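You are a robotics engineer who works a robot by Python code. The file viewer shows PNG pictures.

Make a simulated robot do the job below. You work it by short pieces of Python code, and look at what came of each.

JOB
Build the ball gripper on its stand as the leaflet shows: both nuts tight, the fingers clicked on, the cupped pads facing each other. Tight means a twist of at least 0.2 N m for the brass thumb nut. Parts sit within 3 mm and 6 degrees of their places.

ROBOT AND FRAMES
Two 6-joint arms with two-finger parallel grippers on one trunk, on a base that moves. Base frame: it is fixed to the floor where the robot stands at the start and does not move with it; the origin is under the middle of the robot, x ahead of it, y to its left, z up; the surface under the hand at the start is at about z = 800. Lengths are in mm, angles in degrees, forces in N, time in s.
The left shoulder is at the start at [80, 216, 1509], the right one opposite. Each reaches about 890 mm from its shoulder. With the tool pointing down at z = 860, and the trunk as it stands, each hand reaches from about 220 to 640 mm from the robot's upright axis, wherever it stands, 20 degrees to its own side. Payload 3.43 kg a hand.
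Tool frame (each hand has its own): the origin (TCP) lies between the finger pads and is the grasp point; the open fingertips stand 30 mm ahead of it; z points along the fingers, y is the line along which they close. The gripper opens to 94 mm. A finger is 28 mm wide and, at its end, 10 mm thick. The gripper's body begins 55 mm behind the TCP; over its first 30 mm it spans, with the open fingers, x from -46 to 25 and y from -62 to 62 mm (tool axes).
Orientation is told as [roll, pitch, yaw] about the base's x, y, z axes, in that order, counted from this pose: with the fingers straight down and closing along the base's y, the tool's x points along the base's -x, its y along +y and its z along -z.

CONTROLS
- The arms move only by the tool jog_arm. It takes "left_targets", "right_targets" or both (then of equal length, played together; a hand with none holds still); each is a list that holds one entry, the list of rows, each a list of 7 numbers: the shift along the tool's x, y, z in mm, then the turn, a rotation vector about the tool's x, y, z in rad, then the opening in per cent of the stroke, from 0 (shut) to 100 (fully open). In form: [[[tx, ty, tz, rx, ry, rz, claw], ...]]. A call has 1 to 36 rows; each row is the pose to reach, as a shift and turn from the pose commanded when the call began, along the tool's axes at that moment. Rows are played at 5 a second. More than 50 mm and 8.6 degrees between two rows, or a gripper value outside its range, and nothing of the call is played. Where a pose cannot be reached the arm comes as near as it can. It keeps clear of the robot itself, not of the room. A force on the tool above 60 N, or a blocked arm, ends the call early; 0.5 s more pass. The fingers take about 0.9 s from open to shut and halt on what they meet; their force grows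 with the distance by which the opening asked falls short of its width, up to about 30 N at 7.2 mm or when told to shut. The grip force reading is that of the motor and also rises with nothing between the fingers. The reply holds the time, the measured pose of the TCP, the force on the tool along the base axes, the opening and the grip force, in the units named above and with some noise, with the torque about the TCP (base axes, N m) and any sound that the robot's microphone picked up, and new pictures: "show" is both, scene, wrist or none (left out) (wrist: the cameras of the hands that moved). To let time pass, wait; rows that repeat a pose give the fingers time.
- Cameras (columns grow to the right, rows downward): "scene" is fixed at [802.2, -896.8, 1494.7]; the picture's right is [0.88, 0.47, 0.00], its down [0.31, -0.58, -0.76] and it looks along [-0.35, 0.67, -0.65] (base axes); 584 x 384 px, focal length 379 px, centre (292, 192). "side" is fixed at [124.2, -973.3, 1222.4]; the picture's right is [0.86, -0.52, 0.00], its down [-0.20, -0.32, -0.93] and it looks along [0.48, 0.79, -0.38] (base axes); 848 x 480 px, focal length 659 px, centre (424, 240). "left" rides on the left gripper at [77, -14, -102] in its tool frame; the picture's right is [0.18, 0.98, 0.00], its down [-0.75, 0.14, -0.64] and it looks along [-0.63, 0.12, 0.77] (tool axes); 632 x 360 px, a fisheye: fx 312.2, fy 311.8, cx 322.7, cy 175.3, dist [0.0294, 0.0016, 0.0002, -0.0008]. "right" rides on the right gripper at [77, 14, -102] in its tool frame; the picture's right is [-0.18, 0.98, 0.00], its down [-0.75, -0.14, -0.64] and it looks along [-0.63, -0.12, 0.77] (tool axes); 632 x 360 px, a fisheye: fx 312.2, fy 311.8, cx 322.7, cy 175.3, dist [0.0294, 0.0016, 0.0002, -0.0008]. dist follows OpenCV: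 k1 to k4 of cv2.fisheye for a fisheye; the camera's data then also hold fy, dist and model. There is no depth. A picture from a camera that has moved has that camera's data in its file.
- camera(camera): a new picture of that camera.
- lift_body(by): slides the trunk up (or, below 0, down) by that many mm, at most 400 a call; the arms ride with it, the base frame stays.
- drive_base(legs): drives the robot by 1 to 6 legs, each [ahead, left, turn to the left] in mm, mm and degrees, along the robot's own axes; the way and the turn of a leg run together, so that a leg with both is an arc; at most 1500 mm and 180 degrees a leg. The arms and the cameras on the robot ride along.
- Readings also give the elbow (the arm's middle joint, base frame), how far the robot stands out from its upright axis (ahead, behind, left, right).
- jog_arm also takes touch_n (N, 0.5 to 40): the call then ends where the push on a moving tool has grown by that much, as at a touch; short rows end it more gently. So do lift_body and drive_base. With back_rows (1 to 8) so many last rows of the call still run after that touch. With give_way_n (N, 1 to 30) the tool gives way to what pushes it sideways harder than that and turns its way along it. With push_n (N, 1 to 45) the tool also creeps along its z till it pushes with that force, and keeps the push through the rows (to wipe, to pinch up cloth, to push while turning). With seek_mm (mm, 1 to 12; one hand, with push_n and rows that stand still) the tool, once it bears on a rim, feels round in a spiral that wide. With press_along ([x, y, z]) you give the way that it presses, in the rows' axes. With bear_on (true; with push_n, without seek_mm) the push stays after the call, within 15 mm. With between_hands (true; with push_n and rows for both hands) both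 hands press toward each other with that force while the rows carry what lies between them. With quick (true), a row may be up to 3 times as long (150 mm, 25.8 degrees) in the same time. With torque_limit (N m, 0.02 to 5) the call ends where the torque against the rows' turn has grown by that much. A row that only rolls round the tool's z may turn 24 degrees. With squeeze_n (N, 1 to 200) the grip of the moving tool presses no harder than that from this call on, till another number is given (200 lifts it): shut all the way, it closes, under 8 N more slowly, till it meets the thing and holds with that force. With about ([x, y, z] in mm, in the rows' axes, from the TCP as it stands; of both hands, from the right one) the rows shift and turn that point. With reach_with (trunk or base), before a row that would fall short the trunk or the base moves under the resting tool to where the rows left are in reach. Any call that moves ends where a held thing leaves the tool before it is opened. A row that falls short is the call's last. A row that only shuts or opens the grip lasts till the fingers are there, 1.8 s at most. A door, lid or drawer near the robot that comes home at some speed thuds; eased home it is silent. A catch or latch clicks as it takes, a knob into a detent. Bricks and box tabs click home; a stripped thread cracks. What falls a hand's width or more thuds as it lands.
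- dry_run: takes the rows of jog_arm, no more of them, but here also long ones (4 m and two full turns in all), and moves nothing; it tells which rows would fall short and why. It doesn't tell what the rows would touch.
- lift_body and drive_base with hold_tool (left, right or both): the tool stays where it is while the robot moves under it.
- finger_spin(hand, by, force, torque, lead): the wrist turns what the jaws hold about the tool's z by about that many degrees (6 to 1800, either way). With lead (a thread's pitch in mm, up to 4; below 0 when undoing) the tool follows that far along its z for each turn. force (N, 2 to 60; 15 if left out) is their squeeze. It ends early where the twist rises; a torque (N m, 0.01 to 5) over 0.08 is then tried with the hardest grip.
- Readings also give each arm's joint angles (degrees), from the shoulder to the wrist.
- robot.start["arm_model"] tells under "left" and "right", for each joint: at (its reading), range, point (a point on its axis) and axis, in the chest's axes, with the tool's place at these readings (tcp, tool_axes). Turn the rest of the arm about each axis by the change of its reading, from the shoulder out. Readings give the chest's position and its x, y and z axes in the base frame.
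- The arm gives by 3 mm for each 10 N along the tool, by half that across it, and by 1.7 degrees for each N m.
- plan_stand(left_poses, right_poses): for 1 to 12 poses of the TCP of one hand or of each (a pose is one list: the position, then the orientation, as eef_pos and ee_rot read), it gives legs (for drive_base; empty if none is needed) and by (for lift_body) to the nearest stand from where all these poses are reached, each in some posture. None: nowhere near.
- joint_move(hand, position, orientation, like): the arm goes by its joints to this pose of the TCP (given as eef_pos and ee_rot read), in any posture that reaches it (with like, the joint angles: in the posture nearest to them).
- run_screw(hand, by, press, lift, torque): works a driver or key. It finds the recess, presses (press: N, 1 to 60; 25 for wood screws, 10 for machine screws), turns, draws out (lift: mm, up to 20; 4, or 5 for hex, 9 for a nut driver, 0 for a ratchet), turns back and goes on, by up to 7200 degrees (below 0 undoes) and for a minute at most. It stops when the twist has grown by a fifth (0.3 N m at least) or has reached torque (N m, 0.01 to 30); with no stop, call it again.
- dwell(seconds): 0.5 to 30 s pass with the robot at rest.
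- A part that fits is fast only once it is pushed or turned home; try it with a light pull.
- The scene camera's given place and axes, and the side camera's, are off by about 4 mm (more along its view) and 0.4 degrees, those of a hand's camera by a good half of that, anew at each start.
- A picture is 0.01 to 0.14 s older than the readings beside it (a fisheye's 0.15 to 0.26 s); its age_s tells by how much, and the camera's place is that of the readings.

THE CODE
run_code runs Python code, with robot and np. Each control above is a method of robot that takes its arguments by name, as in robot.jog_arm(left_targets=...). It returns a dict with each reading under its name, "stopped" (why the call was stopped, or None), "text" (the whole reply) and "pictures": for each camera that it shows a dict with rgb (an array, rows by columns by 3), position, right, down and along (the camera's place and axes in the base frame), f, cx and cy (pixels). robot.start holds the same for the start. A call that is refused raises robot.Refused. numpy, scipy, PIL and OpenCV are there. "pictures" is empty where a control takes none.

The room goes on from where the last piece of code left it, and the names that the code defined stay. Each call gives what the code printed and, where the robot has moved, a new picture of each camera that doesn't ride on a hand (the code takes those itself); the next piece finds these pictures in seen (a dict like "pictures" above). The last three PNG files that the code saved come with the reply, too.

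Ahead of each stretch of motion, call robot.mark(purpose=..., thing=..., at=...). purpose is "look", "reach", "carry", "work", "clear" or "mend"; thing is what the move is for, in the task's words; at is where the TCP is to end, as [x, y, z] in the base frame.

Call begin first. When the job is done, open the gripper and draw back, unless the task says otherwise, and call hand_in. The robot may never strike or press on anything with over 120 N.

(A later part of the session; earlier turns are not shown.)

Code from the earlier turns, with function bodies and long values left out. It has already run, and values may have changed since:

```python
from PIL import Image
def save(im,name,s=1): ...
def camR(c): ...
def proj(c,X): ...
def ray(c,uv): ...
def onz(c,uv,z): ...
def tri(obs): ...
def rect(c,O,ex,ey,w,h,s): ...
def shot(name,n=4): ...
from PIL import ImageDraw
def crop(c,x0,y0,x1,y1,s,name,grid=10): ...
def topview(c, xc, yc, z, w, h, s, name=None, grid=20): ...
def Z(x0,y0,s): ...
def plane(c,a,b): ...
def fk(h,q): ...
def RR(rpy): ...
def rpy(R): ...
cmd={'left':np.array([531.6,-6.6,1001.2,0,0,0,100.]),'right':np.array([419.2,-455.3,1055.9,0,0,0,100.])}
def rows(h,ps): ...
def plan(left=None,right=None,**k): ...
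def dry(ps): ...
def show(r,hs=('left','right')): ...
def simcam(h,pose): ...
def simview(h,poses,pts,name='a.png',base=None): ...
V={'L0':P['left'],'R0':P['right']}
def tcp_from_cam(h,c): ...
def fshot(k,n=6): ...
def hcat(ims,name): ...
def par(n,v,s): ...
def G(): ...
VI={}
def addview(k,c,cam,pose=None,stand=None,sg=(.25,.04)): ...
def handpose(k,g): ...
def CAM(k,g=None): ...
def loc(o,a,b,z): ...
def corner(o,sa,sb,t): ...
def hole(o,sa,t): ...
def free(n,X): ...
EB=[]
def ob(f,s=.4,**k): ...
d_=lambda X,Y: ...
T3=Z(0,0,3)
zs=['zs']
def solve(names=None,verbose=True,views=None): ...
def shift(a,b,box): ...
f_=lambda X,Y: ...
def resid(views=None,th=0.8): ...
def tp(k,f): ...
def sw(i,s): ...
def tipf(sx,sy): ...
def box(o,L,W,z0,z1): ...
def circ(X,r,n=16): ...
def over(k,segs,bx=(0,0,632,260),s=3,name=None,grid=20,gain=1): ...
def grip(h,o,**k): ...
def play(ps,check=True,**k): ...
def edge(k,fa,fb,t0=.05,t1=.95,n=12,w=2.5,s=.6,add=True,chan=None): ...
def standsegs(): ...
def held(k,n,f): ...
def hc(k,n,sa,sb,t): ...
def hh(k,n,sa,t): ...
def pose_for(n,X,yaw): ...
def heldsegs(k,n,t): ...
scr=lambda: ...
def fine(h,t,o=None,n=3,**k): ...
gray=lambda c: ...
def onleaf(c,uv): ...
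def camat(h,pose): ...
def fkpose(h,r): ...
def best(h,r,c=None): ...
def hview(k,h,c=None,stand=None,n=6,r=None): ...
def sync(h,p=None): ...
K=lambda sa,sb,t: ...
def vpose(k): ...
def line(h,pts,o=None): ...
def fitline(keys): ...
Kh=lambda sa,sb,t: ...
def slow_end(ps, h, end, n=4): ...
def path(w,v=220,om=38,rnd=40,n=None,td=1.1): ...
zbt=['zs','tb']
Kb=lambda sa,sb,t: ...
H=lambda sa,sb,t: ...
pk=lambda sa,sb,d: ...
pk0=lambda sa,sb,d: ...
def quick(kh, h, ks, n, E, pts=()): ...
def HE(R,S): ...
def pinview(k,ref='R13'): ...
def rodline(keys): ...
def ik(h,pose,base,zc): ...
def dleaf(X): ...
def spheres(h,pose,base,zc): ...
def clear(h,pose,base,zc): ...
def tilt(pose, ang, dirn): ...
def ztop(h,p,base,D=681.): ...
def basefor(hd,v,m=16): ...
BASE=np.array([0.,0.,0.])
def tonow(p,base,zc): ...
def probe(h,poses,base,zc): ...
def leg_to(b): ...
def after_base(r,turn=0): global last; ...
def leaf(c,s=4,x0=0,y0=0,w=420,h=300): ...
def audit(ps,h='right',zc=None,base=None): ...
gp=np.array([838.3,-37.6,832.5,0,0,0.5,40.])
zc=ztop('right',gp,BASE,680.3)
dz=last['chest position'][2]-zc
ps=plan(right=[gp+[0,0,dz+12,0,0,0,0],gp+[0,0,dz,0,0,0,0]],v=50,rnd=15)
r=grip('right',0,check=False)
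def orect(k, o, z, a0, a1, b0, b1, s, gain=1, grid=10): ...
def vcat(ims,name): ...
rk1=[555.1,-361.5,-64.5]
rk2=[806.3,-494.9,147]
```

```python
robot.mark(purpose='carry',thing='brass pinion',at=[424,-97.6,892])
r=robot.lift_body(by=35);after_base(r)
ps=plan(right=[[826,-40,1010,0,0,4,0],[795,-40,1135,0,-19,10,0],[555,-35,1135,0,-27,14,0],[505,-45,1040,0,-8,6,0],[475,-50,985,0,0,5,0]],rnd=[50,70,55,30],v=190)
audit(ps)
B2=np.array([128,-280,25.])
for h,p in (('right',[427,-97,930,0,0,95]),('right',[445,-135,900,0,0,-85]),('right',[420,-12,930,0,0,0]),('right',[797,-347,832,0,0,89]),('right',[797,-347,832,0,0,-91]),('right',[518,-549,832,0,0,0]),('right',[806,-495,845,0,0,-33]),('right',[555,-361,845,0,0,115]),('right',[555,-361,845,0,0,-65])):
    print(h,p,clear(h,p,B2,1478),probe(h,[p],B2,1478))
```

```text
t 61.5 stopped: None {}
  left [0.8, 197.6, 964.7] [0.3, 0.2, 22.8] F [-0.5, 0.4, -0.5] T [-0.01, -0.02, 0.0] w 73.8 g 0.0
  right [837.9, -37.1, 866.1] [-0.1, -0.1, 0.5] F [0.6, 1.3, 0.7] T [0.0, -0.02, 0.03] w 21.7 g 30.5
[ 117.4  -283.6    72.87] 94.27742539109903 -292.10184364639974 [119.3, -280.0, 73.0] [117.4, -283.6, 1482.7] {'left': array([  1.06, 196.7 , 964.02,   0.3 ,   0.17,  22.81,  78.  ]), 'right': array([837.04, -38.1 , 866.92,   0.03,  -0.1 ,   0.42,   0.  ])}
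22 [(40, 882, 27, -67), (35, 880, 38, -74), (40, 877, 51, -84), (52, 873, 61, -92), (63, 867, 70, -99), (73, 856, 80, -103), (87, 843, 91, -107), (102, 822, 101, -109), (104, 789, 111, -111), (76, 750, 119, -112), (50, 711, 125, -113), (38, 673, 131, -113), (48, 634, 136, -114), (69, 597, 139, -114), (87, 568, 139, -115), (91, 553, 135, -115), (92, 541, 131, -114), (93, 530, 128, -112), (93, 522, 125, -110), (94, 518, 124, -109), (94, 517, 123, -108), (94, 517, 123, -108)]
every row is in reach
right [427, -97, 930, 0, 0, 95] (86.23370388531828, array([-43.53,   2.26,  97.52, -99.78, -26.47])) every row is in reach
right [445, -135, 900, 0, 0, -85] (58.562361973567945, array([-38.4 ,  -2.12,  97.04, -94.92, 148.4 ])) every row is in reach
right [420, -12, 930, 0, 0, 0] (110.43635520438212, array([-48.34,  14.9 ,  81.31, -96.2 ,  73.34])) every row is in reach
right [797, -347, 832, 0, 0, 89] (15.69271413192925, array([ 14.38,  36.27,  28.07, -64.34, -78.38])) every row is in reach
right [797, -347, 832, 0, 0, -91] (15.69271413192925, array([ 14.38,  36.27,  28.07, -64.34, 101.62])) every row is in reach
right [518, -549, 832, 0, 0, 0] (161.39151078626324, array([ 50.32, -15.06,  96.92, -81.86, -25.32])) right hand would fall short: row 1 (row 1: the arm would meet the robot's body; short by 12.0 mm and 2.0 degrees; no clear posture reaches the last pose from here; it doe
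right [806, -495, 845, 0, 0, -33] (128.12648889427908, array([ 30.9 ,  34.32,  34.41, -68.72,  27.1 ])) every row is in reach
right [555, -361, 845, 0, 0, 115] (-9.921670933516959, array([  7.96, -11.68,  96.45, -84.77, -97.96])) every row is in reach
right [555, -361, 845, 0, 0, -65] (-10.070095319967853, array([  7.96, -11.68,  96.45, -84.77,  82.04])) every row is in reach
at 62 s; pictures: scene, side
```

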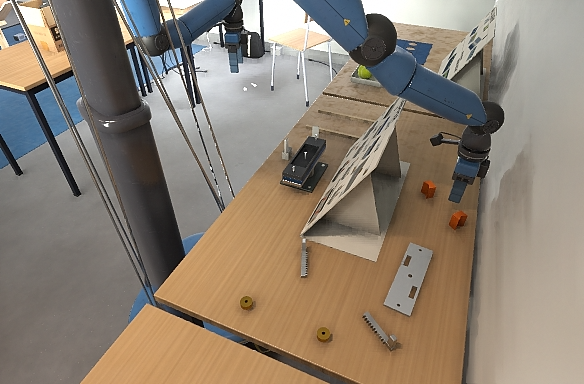

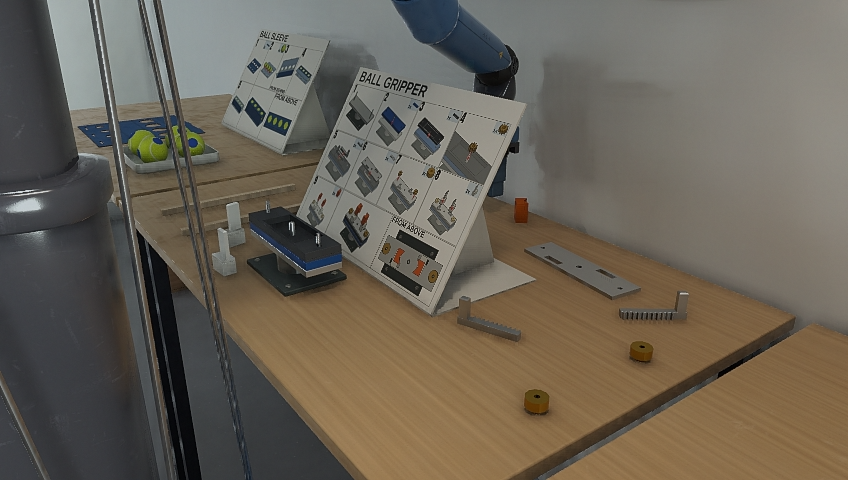

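```python
r=play(ps);sync('right')
for hd in (10,15,20):
    b=np.array([128,-280,hd]);cv=[796.5,-352,831.5,0,0,89]
    zc=min(ztop('right',cv,b,679),ztop('right',[806,-495,848,0,0,57],b,679))
    print(hd,round(zc),clear('right',cv,b,zc)[0],clear('right',cv,b,ztop('right',cv,b))[0],probe('right',[[518,-549,832,0,0,0]],b,zc),probe('right',[[518,-549,920,0,0,0]],b,zc),ik('right',[427,-132,960,0,0,95],b,zc)[0].round(),ik('right',[555,-361,950,0,0,25],b,zc)[0].round())
hview('R25','right');over('R25',standsegs(),name='a.png')
```

```text
t 66.4 stopped: None {"right joints allow a turn about the tool's z of": [110.0, -220.0]}
  right [474.9, -49.7, 984.6] [-0.1, 0.0, 5.0] F [0.0, 0.3, -0.8] T [-0.06, 0.04, 0.01] w 21.7 g 30.2
10 1410 20.529227582632487 21.213330993917275 every row is in reach every row is in reach [ -52.    9.  108. -116.  -33.] [ -11.   -1.  117. -116.   -4.]
15 1437 20.34300931579866 21.34776694650035 every row is in reach every row is in reach [ -49.    5.  107. -112.  -31.] [  -5.   -5.  117. -111.   -5.]
20 1461 20.142643303244334 21.440300848457824 every row is in reach right hand would fall short: row 1 (row 1: the arm would meet the robot's body; short by 26.0 mm and 9.0 degrees; the last pose is in reach with the trunk moved by -50.0  [ -45.    1.  107. -108.  -30.] [   1.   -9.  116. -107.   -6.]
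R25 [474.22 -50.22 985.19  -0.12   0.06   5.04] cmd [474.22 -50.22 985.19  -0.12   0.06   5.04   0.  ]
at 66 s; pictures: scene, side, a.png
```

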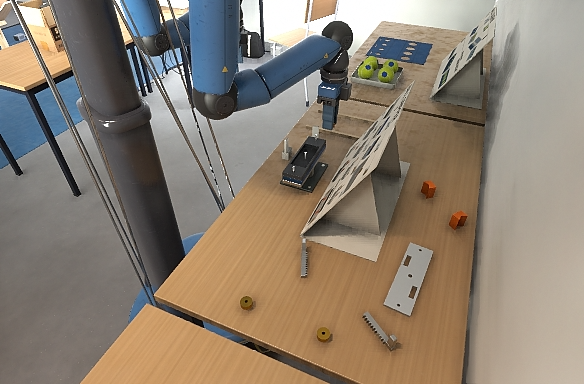

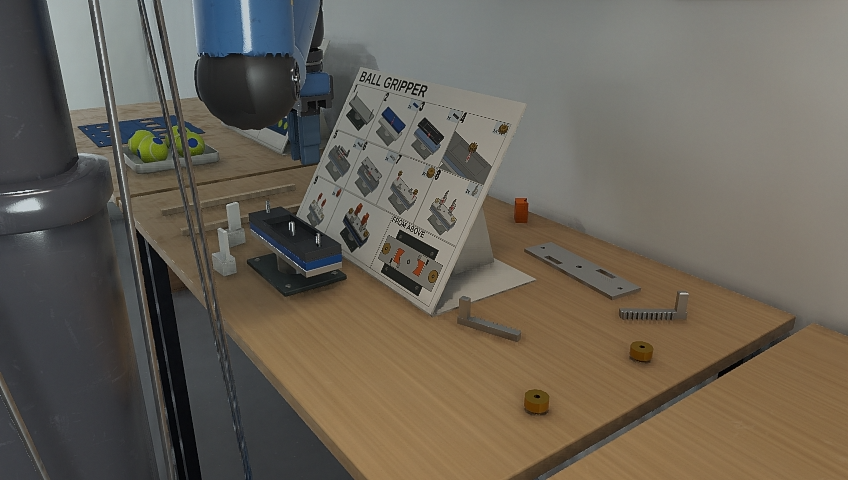

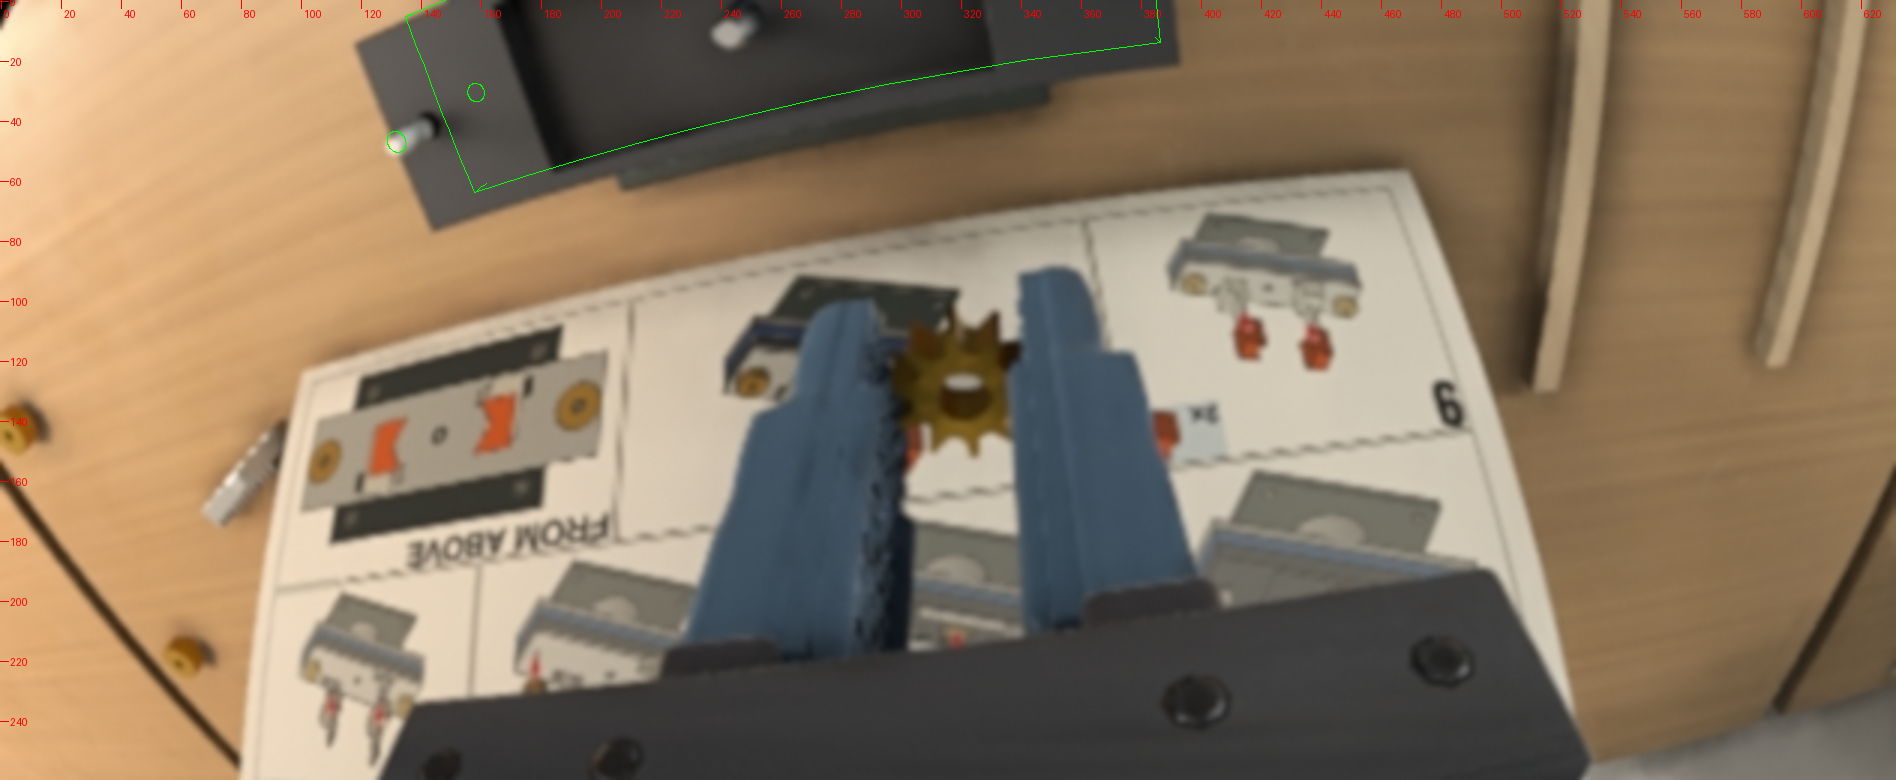

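```python
B2=np.array([128,-280,15.])
lp=tonow([410,140,950,0,0,-25],B2,1437);lp[6]=78;sync('left');print(lp)
robot.mark(purpose='carry',thing='brass pinion',at=[424,-97.6,892])
play(plan(left=[lp]))
r=robot.drive_base(legs=[leg_to(B2)],hold_tool='right');cmd['left'][5]-=58;after_base(r)
```

```text
[-88.32 178.57 995.8    0.     0.    32.87  78.  ]
t 68.2 stopped: None {"left joints allow a turn about the tool's z of": [110.0, -230.0]}
  left [-89.7, 179.6, 995.8] [0.3, -0.2, 32.7] F [-0.1, 0.8, 0.2] T [0.01, -0.03, 0.0] w 73.8 g 0.1
t 77.0 stopped: None {}
  left [420.0, 132.8, 996.1] [0.1, -0.2, -26.5] F [0.5, 0.3, 0.5] T [-0.04, 0.0, 0.0] w 73.8 g 0.1
  right [480.0, -60.0, 984.8] [-0.2, 0.2, 3.6] F [0.1, -0.7, 0.1] T [0.04, 0.01, -0.01] w 21.7 g 30.2
[ 127.4  -280.4    13.56] 104.50185073351386 -289.7141404786283 [124.6, -277.5, 13.5] [127.4, -280.4, 1482.5] {'left': array([419.32, 132.66, 994.8 ,   0.13,  -0.18, -26.55,  78.  ]), 'right': array([479.7 , -59.14, 984.83,  -0.17,   0.17,   3.58,   0.  ])}
at 77 s; pictures: scene, side
```

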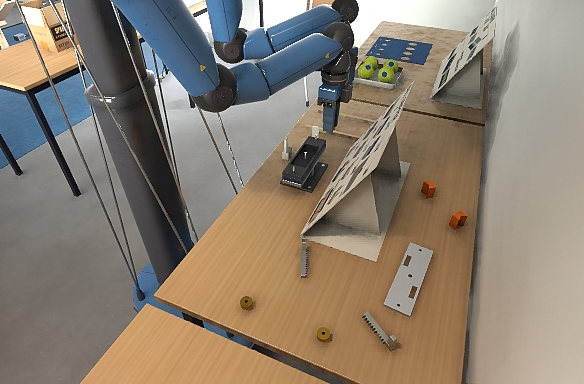

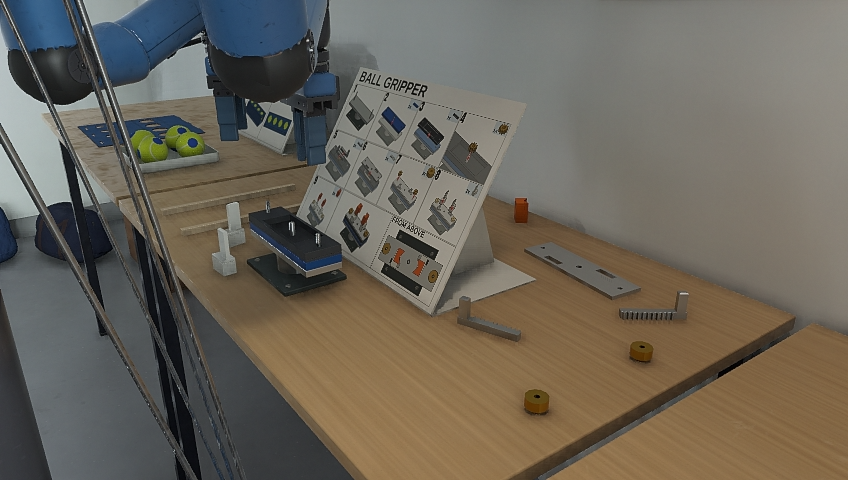

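```python
cv=[796.5,-352,831.5,0,0,89];zc=min(ztop('right',cv,BASE,679),ztop('right',[806,-495,848,0,0,57],BASE,679));print(zc)
r=robot.lift_body(by=float(zc-last['chest position'][2]));after_base(r)
r=play(plan(right=[[424.2,-97.7,931,0,0,5.6,0],[424.2,-97.7,919,0,0,5.6,0]],v=70,rnd=12))
hview('R26','right');hview('L26','left');addview('S26',fshot('side'),'side')
par('hous2',[426.2,-97.3,94.6],[.8,.8,.4]);zht=['zs','tb','th']
def pk2(sa,sb,d): return lambda g:loc(g['hous2'],sa*g['pock'][0],sb*g['pock'][1],g['zt'][0]+g['zs'][0]+g['tb'][0]+g['th'][0]-d*g['pock'][2])
def assegs():
    g=G();z=pk2(0,0,0)(g)[2];S=box(g['hous2'],g['dim'][0],g['dim'][1],z-14,z)+box(g['hous2'],g['pock'][0],g['pock'][1],z-g['pock'][2],z)
    for s in (-1,1): S+=circ(hole('stand',s,zs+['hstud'])(g),2.7)
    return S+circ(hole('blue2',0,zbt+['hpin'])(g),3)
print(pk2(0,0,0)(G()),pk2(0,0,1)(G()),hole('blue2',0,zbt+['hpin'])(G()))
over('R26',assegs(),(60,20,560,220),4,name='a.png',gain=1.5)
over('L26',assegs(),(0,40,340,260),5,name='b.png',gain=1.7)
```

```text
1428.9773128710262
t 78.2 stopped: None {}
  left [419.9, 133.9, 942.6] [0.2, -0.2, -26.4] F [-0.4, -0.1, 0.1] T [-0.01, -0.01, 0.0] w 73.8 g 0.0
  right [479.7, -59.4, 931.3] [-0.2, 0.2, 3.6] F [0.0, -0.8, -0.8] T [0.0, 0.0, 0.03] w 21.7 g 29.9
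[ 128.2  -281.1    13.57] 105.24313458924864 -290.4760448330108 [124.6, -277.5, 13.5] [128.2, -281.1, 1431.1] {'left': array([420.76, 133.21, 942.77,   0.22,  -0.24, -26.49,  78.  ]), 'right': array([480.11, -59.48, 932.86,  -0.22,   0.16,   3.61,   0.  ])}
t 80.6 stopped: None {"right joints allow a turn about the tool's z of": [110.0, -230.0]}
  right [422.4, -97.1, 917.6] [-0.2, 0.0, 5.6] F [-0.6, 0.4, 0.2] T [0.0, -0.05, 0.03] w 21.7 g 30.1
R26 [423.49 -97.25 918.87  -0.18  -0.01   5.58] cmd [424.2 -97.7 919.    0.    0.    5.6   0. ]
L26 [419.8  133.12 942.74   0.17  -0.22 -26.45] cmd [420.76 133.21 942.77   0.22  -0.24 -26.49  78.  ]
[426.2  -97.3  870.41] [426.2  -97.3  859.61] [427.2  -97.5  879.71]
at 81 s; pictures: scene, side, a.png, b.png
```

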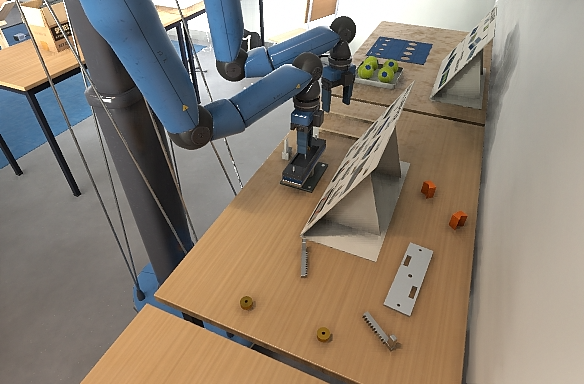

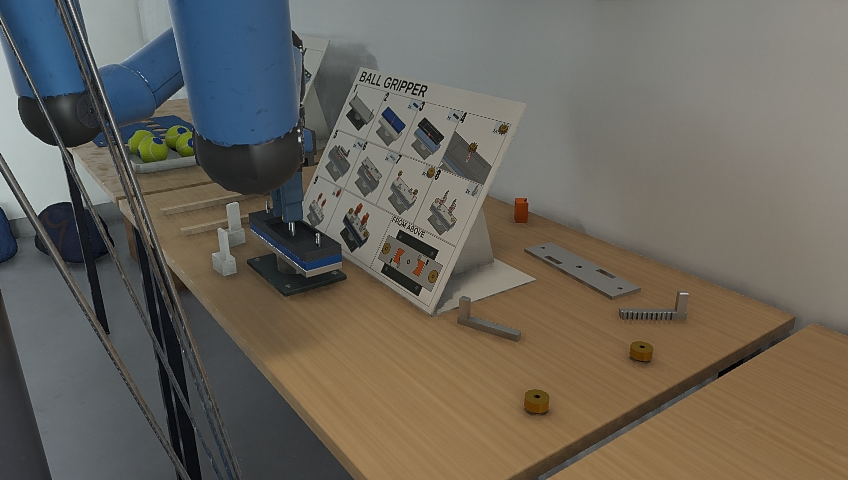

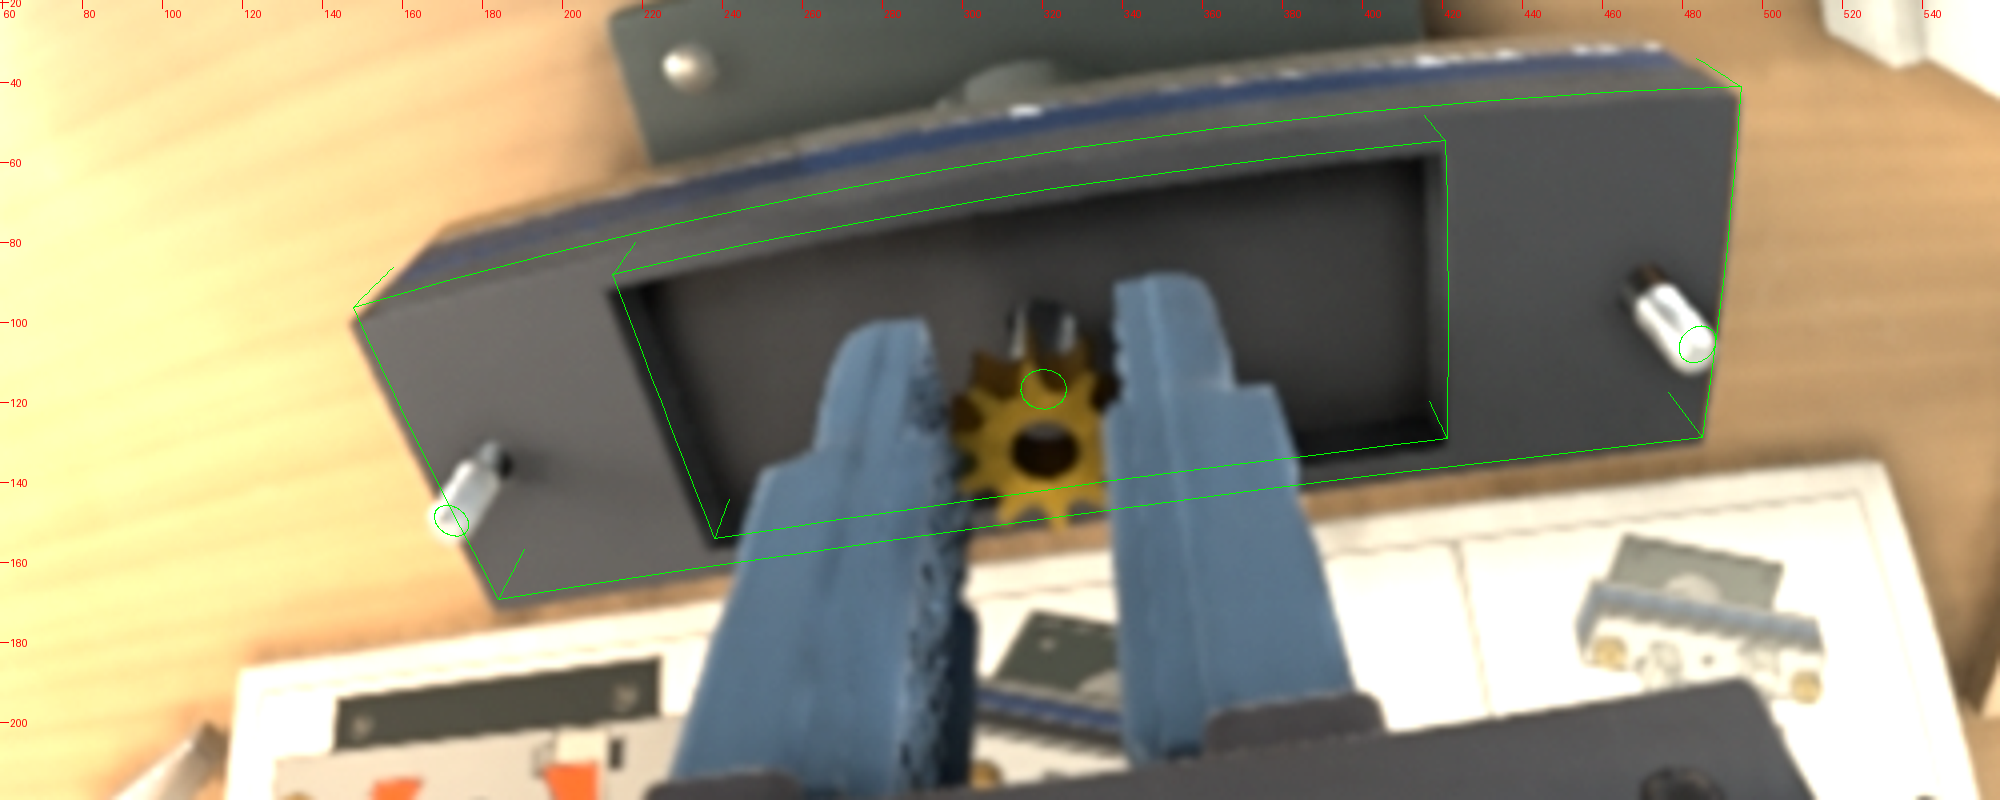

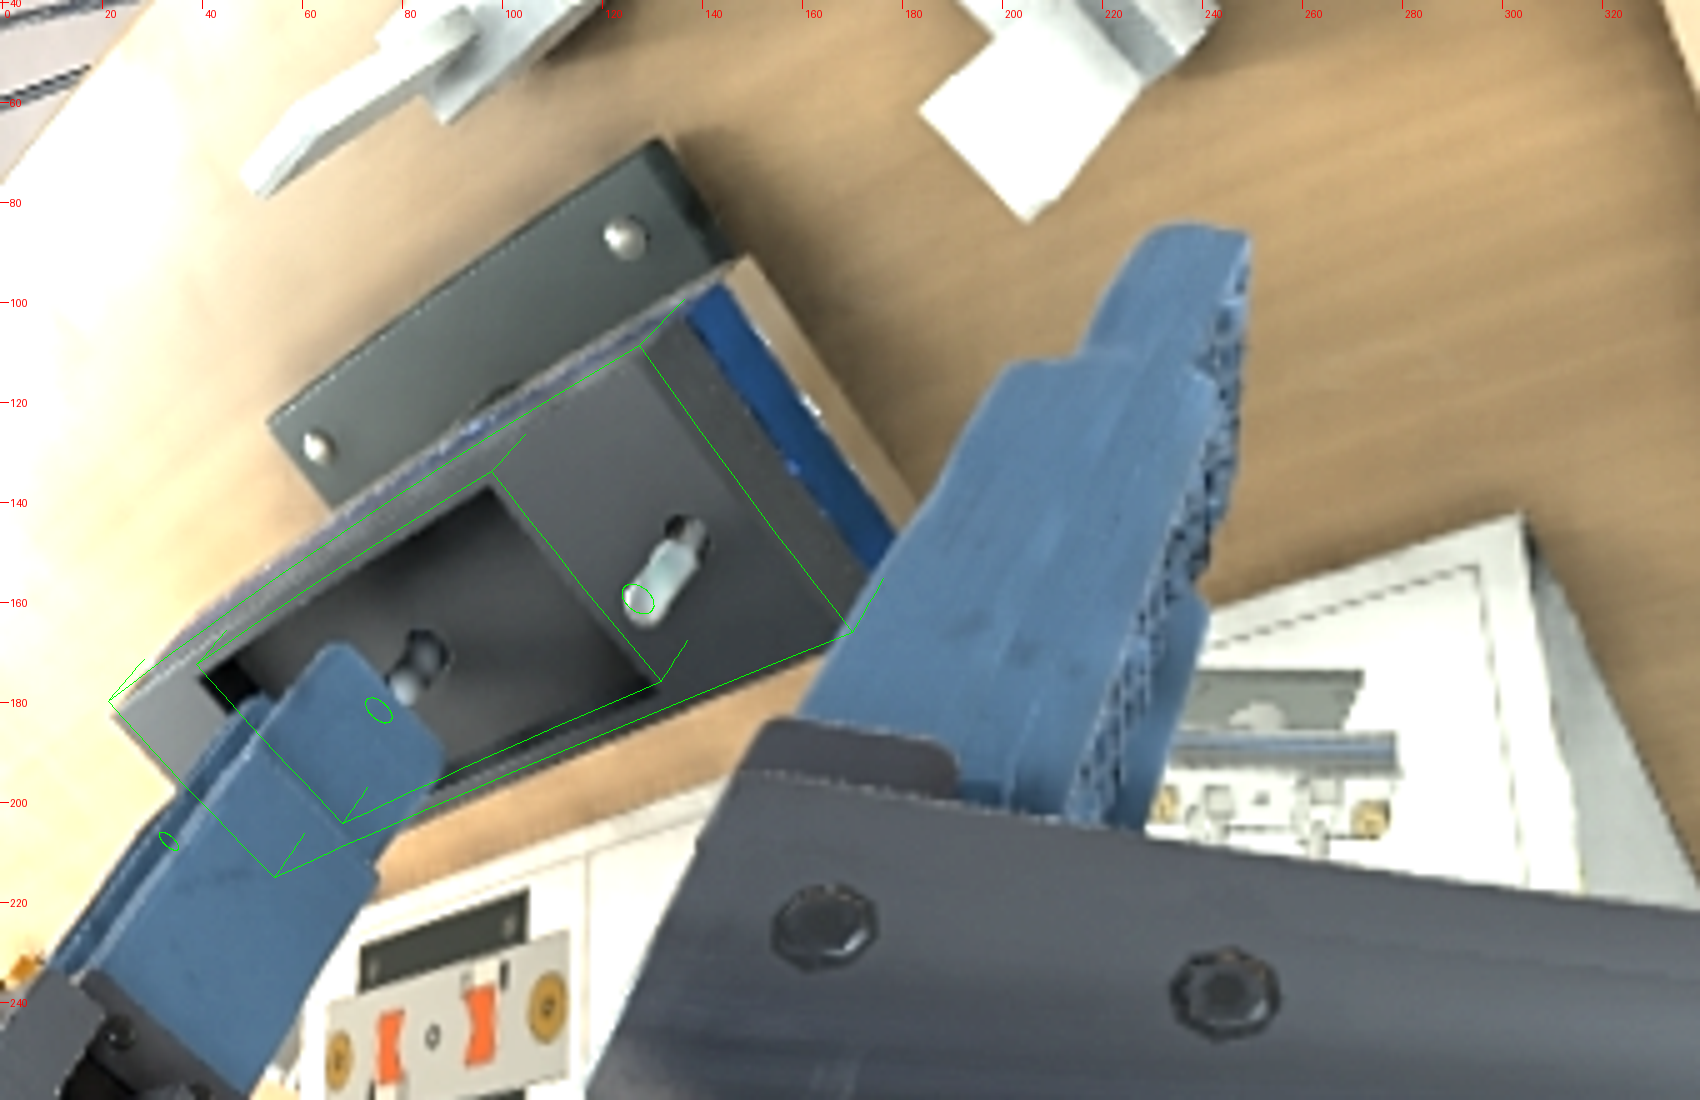

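```python
par('B2',np.zeros(4),[1.5,1.5,.6,.15]);par('B1',np.zeros(4),[1.5,1.5,.6,.15])
for k in ('R26','L26'): VI[k]=(VI[k][0],VI[k][1],'B2')
VI['R25']=('right',VI['R25'][1],'B1')
k_=Z(60,20,4);l_=Z(0,40,5);st=zs+['hstud'];K2=lambda sa,sb,t=zht:corner('hous2',sa,sb,t)
ob(hole('stand',-1,st),.6,R26=k_(450,526),R25=T3(396,144));ob(hole('stand',1,st),.6,R26=k_(1694,353),L26=l_(640,610))
ob(lambda g:g['scr2'],.6,R26=k_(690,68),L26=l_(318,446));ob(lambda g:g['scr1'],.6,L26=l_(627,238))
ob(pk2(-1,1,0),.5,R26=k_(607,291),L26=l_(197,678));ob(pk2(1,1,0),.5,R26=k_(1443,152),L26=l_(491,485));ob(pk2(1,-1,0),.6,L26=l_(660,692));ob(pk2(-1,-1,0),.6,R26=k_(711,552),R25=T3(553,172))
ob(K2(-1,1),.5,R26=k_(349,323),L26=l_(109,714),R25=T3(354,44));ob(K2(-1,-1),.5,R26=k_(496,613),R25=T3(432,233));ob(K2(1,-1),.5,R26=k_(1703,448),R25=T3(1181,64))
pin=hole('blue2',0,zbt+['hpin']);pinb=lambda g:loc(g['blue2'],0,0,pk2(0,0,1)(g)[2])
pinview('R18')
ob(pin,.5,R25=T3(729,35),R18=Z(420,20,5)(704,583));ob(pinb,.7,L26=l_(427,654))
solve(['B2','B1','hous2','blue2','vR26','vL26','vR25','vR18'],verbose=['B2','B1','hous2','blue2','vR26','vL26'],views=['R26','L26','R25','R18'])
def assedges(k,spec):
    for f,a_,b_,t0,t1,n in spec: edge(k,f(*a_),f(*b_),t0,t1,n,w=2,s=.6)
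pkt=lambda sa,sb:pk2(sa,sb,0)
assedges('R26',[(K2,(-1,-1),(1,-1),.02,.18,5),(K2,(-1,-1),(1,-1),.68,.98,8),(K2,(-1,1),(-1,-1),.05,.55,5),(K2,(1,1),(1,-1),.05,.55,5),(pkt,(-1,1),(1,1),.05,.95,12)])
assedges('L26',[(K2,(-1,-1),(1,-1),.45,.95,8),(pkt,(-1,1),(1,1),.05,.95,12),(pkt,(1,1),(1,-1),.05,.9,6)])
solve(['B2','B1','hous2','blue2','vR26','vL26','vR25','vR18'],verbose=['B2','B1','hous2','blue2','vR26','vL26'],views=['R26','L26','R25','R18']);resid(['R26','L26','R25','R18'])
g=G();vp=vpose('R26');print(vp,'pin',pin(g))
for dz in (-22.6,-21.8): print(dz,onz(CAM('R26'),k_(1045,451),vp[2]+dz))
over('R26',assegs()+circ(pinb(g),4)+circ(pk2(0,0,1)(g),4.8),(290,80,350,160),12,name='a.png',gain=2)
```

```text
B2 [-0.95  0.05 -0.93  0.06] +- [0.32 0.36 0.3  0.09]
B1 [-0.4  -0.13 -0.72  0.  ] +- [0.42 0.46 0.43 0.11]
hous2 [426.77 -97.95  94.92] +- [0.2  0.22 0.11]
blue2 [427.14 -97.4   94.6 ] +- [0.28 0.33 0.3 ]
vR26 [ 0.11  0.08 -0.17 -0.    0.01 -0.  ] +- [0.28 0.31 0.28 0.04 0.04 0.04]
vL26 [-0.16 -0.07 -0.15  0.01  0.01 -0.  ] +- [0.28 0.31 0.3  0.04 0.04 0.04]
{'L26': 0.68, 'R18': 0.32, 'R25': 0.39, 'R26': 0.49}
R26 edge [-0.1  0.  -0.2 -0.2 -0.2] 5
R26 edge [-0.4 -0.6 -0.6 -0.7 -0.5 -0.6 -0.6 -0.7] 8
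R26 edge [0.3 0.3 0.3 0.3 0.5] 5
R26 edge [-0.6 -0.5 -0.6 -0.5 -0.4] 5
R26 edge [ 0.3 -0.2  0.  -0.2 -0.1 -0.4  0.  -0.1  0.2  0.   0.   0.1] 12
L26 edge [ 0.1  0.1  0.1  0.1  0.  -0.1  0.  -0.2] 8
L26 edge [ 0.2  0.2  0.1  0.  -0.2  0.  -0.1  0.   0.1  0.2  0.   0.1] 12
L26 edge [0.3 0.3 0.4 0.3 0.3 0.3] 6
B2 [-0.91  0.   -1.06  0.04] +- [0.31 0.35 0.28 0.09]
B1 [-0.43 -0.15 -0.73  0.02] +- [0.42 0.46 0.43 0.11]
hous2 [426.71 -97.98  94.96] +- [0.18 0.21 0.1 ]
blue2 [427.11 -97.41  94.6 ] +- [0.28 0.33 0.3 ]
vR26 [ 0.17  0.04 -0.19  0.01 -0.01 -0.  ] +- [0.27 0.3  0.27 0.04 0.04 0.04]
vL26 [-0.22 -0.04 -0.17  0.01  0.01 -0.01] +- [0.27 0.3  0.29 0.04 0.04 0.04]
{'L26': 0.43, 'R18': 0.31, 'R25': 0.39, 'R26': 0.39}
160 R26 [ 433. -182.  889.] [-0.1  1. ]
162 R26 [420. -13. 889.] [1.5 0.4]
166 L26 [385. -46. 810.] [-1.5  0.5]
173 R25 [ 454. -152.  870.] [0.9 0.4]
185 L26 [427. -97. 860.] [ 1.4 -1.3]
[422.75 -97.21 917.63  -0.17  -0.02   5.62] pin [427.11 -97.41 879.71]
-22.6 [425.59 -97.06 895.03]
-21.8 [425.09 -97.01 895.83]
at 81 s; pictures: a.png
```

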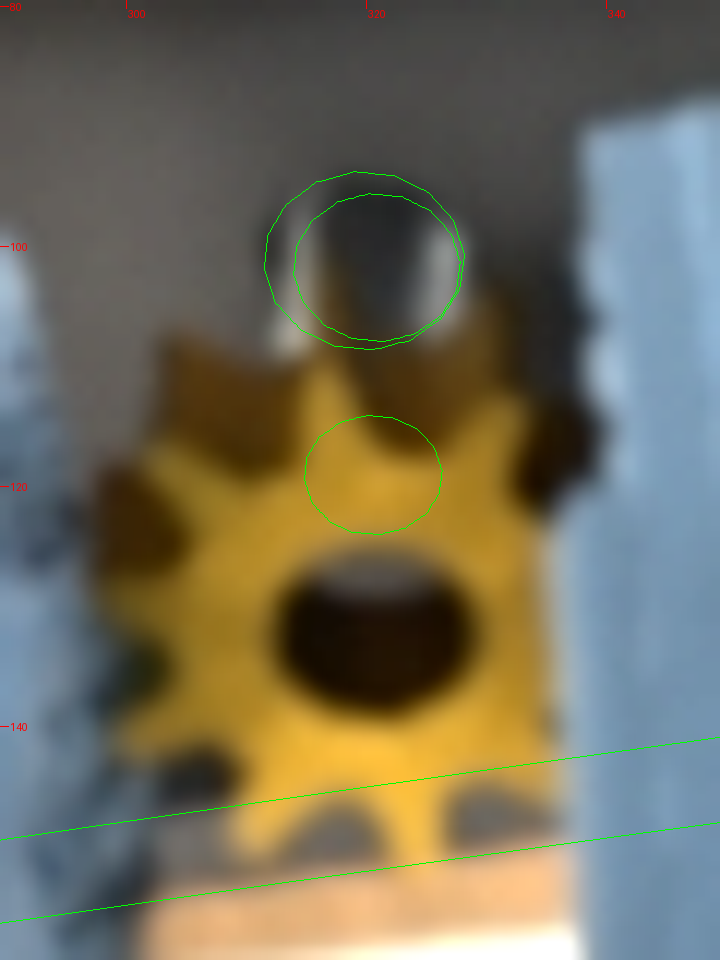

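```python
STAND=['B2']
import io,contextlib
def locate(k,h,spec,w=2.5,quiet=True):
    hview(k,h,stand=STAND[0]);n0=len(EB)
    for it in range(2):
        del EB[n0:]
        with contextlib.redirect_stdout(io.StringIO()) as f_:
            for f,a_,b_,t0,t1,n in spec: edge(k,f(*a_),f(*b_),t0,t1,n,w=w if it==0 else 1.5,s=.6)
            solve(['v'+k],verbose=['v'+k],views=[k])
    print('\n'.join(f_.getvalue().splitlines()[-2 if quiet else 0:]));p=sync(h,vpose(k));print('  located',p);return p
SP0=[(K2,(-1,-1),(1,-1),.02,.18,5),(K2,(-1,-1),(1,-1),.68,.98,8),(K2,(-1,1),(-1,-1),.05,.55,5),(K2,(1,1),(1,-1),.05,.55,5),(pkt,(-1,1),(1,1),.05,.95,12)]
p=sync('right',vpose('R26'));x,y=p[0]+1.6,p[1]-.45;GX,GY=x,y
r=play(line('right',[[p[0]+.9,p[1]-.25,916.3],[x,y,914.5],[x,y,913.4],[x,y,913.2]]))
p=locate('R27','right',SP0);g=G()
print('gear',onz(CAM('R27'),k_(1045,451),p[2]-22.3),'pin',pin(g))
over('R27',assegs()+circ(pinb(g),4),(280,80,360,160),10,name='a.png',gain=2)
```

```text
t 81.5 stopped: None {"right joints allow a turn about the tool's z of": [110.0, -230.0]}
  right [424.6, -95.6, 913.4] [-0.1, 0.0, 5.6] F [0.1, 0.2, -0.1] T [0.0, 0.0, 0.03] w 21.7 g 30.3
R27 [425.04 -96.88 914.22  -0.14   0.     5.58] cmd [424.35 -97.66 913.2   -0.17  -0.02   5.62   0.  ]
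vR27 [ 0.62 -0.49  0.54  0.   -0.02 -0.02] +- [0.11 0.14 0.17 0.04 0.04 0.04]
{'R27': 0.31}
  located [424.74 -97.37 913.71  -0.14  -0.02   5.61]
gear [427.4  -97.19 891.41] pin [427.11 -97.41 879.71]
at 82 s; pictures: scene, side, a.png
```

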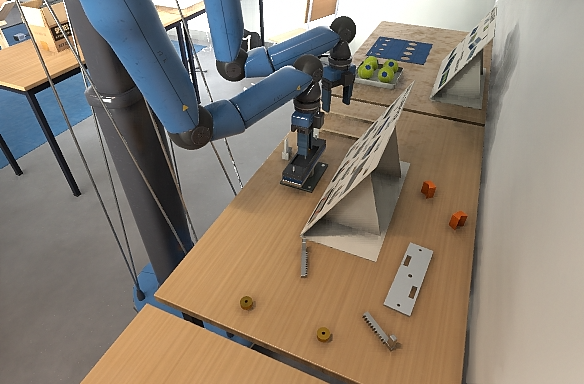

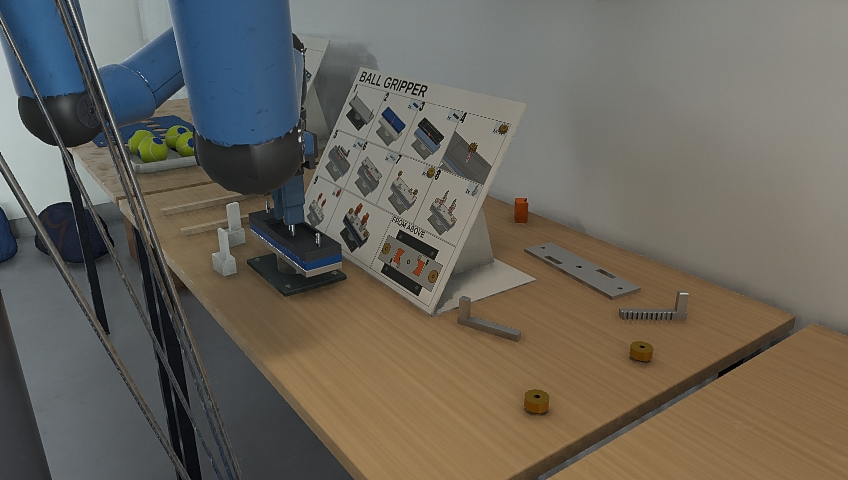

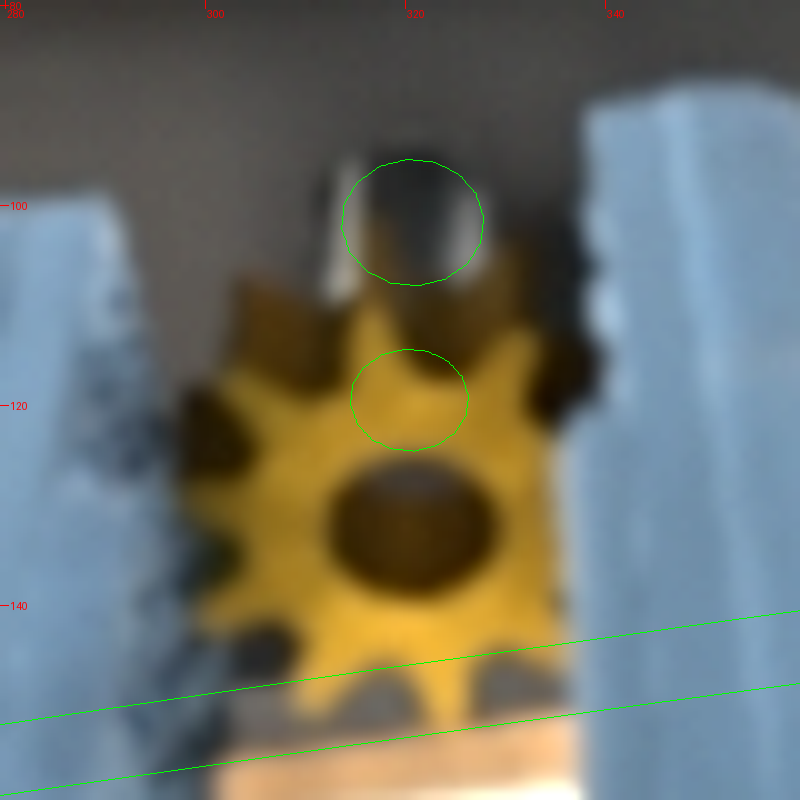

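```python
x,y=p[0]-.4,p[1]-.4
r=play(line('right',[[x,y,z] for z in (913,912,911,910,908.5,906.5,904,901,898,895.5,893.5,892,890.8,889.8)]),touch_n=6)
p=locate('R28','right',SP0);g=G()
print('gear',onz(CAM('R28'),k_(1045,451),p[2]-22.3),'pin',pin(g))
over('R28',assegs(),(240,60,400,200),6,name='a.png',gain=2)
```

```text
t 84.8 stopped: stopped in row 14 (right hand): the force on the tool changed by as much as was asked; the commanded pose now lies on the row's line, as far along as the tool got {"right joints allow a turn about the tool's z of": [110.0, -230.0], 'stopped in row 14 (right hand)': "the force on the tool changed by as much as was asked; the commanded pose now lies on the row's line, as far along as the tool got"}
  right [425.1, -98.3, 894.4] [-0.1, 0.0, 5.6] F [-0.1, 0.1, 1.6] T [0.03, 0.02, 0.03] w 21.7 g 29.8
R28 [425.14 -98.37 894.22  -0.1   -0.01   5.53] cmd [425.1 -98.3 894.4  -0.1   0.    5.6   0. ]
vR28 [-0.18  0.08 -0.43 -0.   -0.01  0.01] +- [0.11 0.14 0.14 0.04 0.04 0.04]
{'R28': 0.3}
  located [424.04 -98.28 892.73  -0.11  -0.02   5.59]
gear [426.69 -98.09 870.43] pin [427.11 -97.41 879.71]
at 85 s; pictures: scene, side, a.png
```

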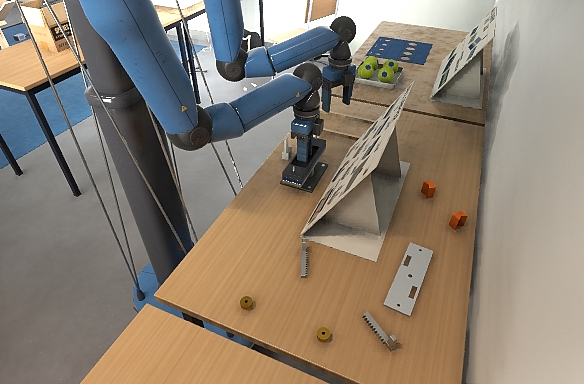

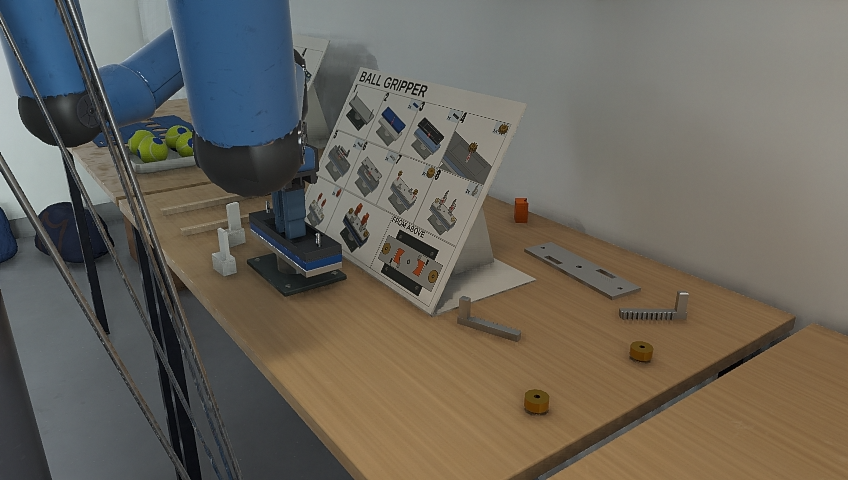

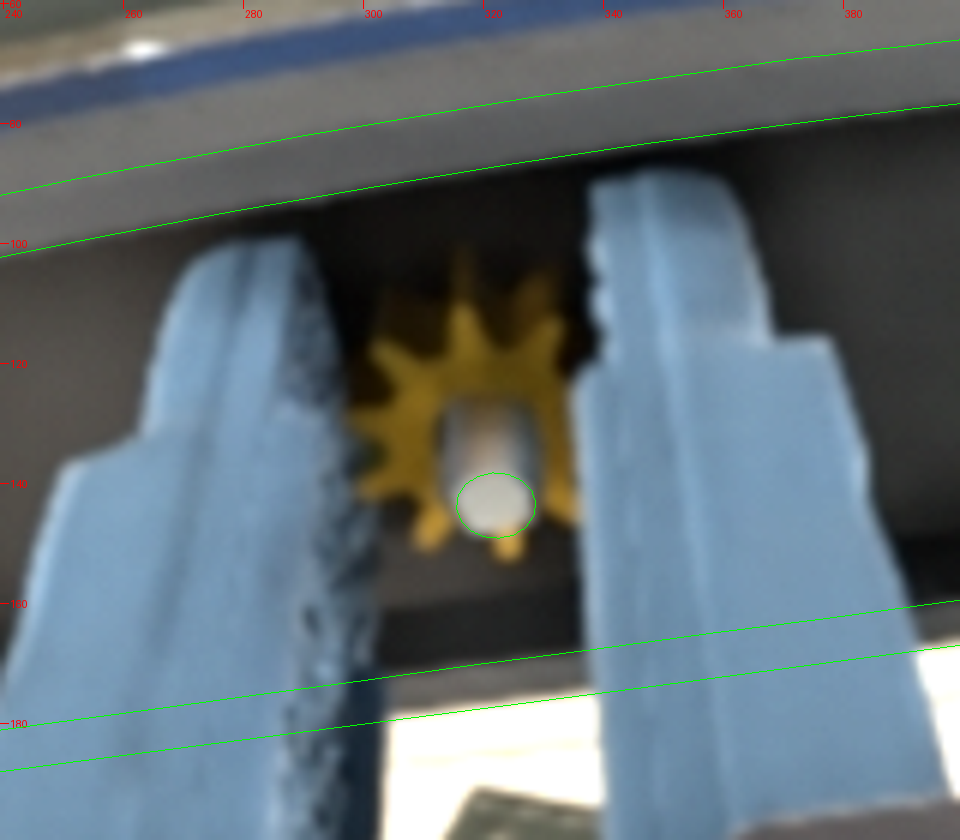

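```python
def spheres(h,pose,base,zc):
    s=ik(h,pose,base,zc)
    if s is None: return None
    q,(S,E,W),fa=s;R=RR(pose[3:6]);p=np.array(pose[:3]);op=(pose[6]*.47 if len(pose)>6 else 25)+5
    sp=[(W-fa*t,39) for t in range(50,300,10)]+[(W,42),(E,55)]+[(W+R[:,2]*t,36) for t in (40,70,90)]
    loc_=[((x,y,z),4) for x,y in [(-20,-45),(-20,45),(21,-45),(21,45),(21,0),(-42,-13),(-42,13),(-31,29),(-31,-29)] for z in (-59,-80,-100)]+[((88,14*(1 if h=='right' else -1),-112),25)]+[((0,y,z),16) for y in (-op,op) for z in (-50,-20,16)]
    sp+=[(p+R@np.array(x),r_) for x,r_ in loc_]
    return np.array([x for x,_ in sp]),np.array([r_ for _,r_ in sp]),q
V0=-367.
robot.mark(purpose='clear',thing='brass pinion',at=[424,-98,945])
grip('right',34,check=False)
p=cmd['right'].copy();X=loc(rk1,0,-7,849);print(X,clear('right',np.r_[X,0,0,25.5,32],BASE,1431))
robot.mark(purpose='reach',thing='first rack',at=[float(v) for v in X])
ps=plan(right=[[p[0],p[1],950,0,0,5.6,34],[X[0]-22,X[1]+10,945,0,0,25.5,34],[X[0],X[1],885,0,0,25.5,34]],rnd=[22,40],v=190);audit(ps)
r=play(ps)
hview('R29','right',stand='B2');hview('L29','left',stand='B2')
vcat([orect('R29',rk1,811,-25,95,-20,20,12),orect('R29',rk1,838,-25,95,-20,20,12)],'a.png')
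over('R29',[],name='b.png')
orect('L29',G()['stand'],870,-60,60,-30,30,12,1.8).save('c.png')
```

```text
t 85.7 stopped: None {'left_mean force': [-0.05, 0.15, 0.05], 'right_mean force': [0.36, -0.12, 0.59], "right joints allow a turn about the tool's z of": [110.0, -230.0]}
  right [425.2, -98.3, 894.0] [-0.1, 0.0, 5.6] F [0.1, 0.1, -1.2] T [0.02, -0.02, -0.01] w 31.8 g 0.0
[ 548.78 -364.51  849.  ] (5.761634920106385, array([ -6.62,  -7.06, 101.38, -94.32,  -5.31]))
15 [(98, 460, 92, -100), (107, 460, 94, -103), (120, 463, 100, -109), (112, 474, 105, -111), (101, 485, 109, -111), (90, 496, 112, -112), (80, 507, 115, -112), (69, 518, 117, -112), (58, 529, 118, -111), (53, 541, 118, -110), (37, 553, 114, -106), (23, 561, 110, -103), (18, 564, 108, -101), (16, 565, 107, -100), (16, 565, 107, -100)]
every row is in reach
t 88.9 stopped: None {"right joints allow a turn about the tool's z of": [170.0, -160.0]}
  right [550.6, -364.0, 884.3] [0.0, 0.1, 25.6] F [0.2, 1.0, 0.4] T [-0.02, 0.03, -0.01] w 31.8 g 0.0
R29 [ 551.08 -364.91  885.52    0.01    0.09   25.61] cmd [ 548.78 -364.51  885.      0.      0.     25.5    34.  ]
L29 [419.89 133.05 942.72   0.17  -0.22 -26.5 ] cmd [420.76 133.21 942.77   0.22  -0.24 -26.49  78.  ]
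at 89 s; pictures: scene, side, a.png, b.png, c.png
```

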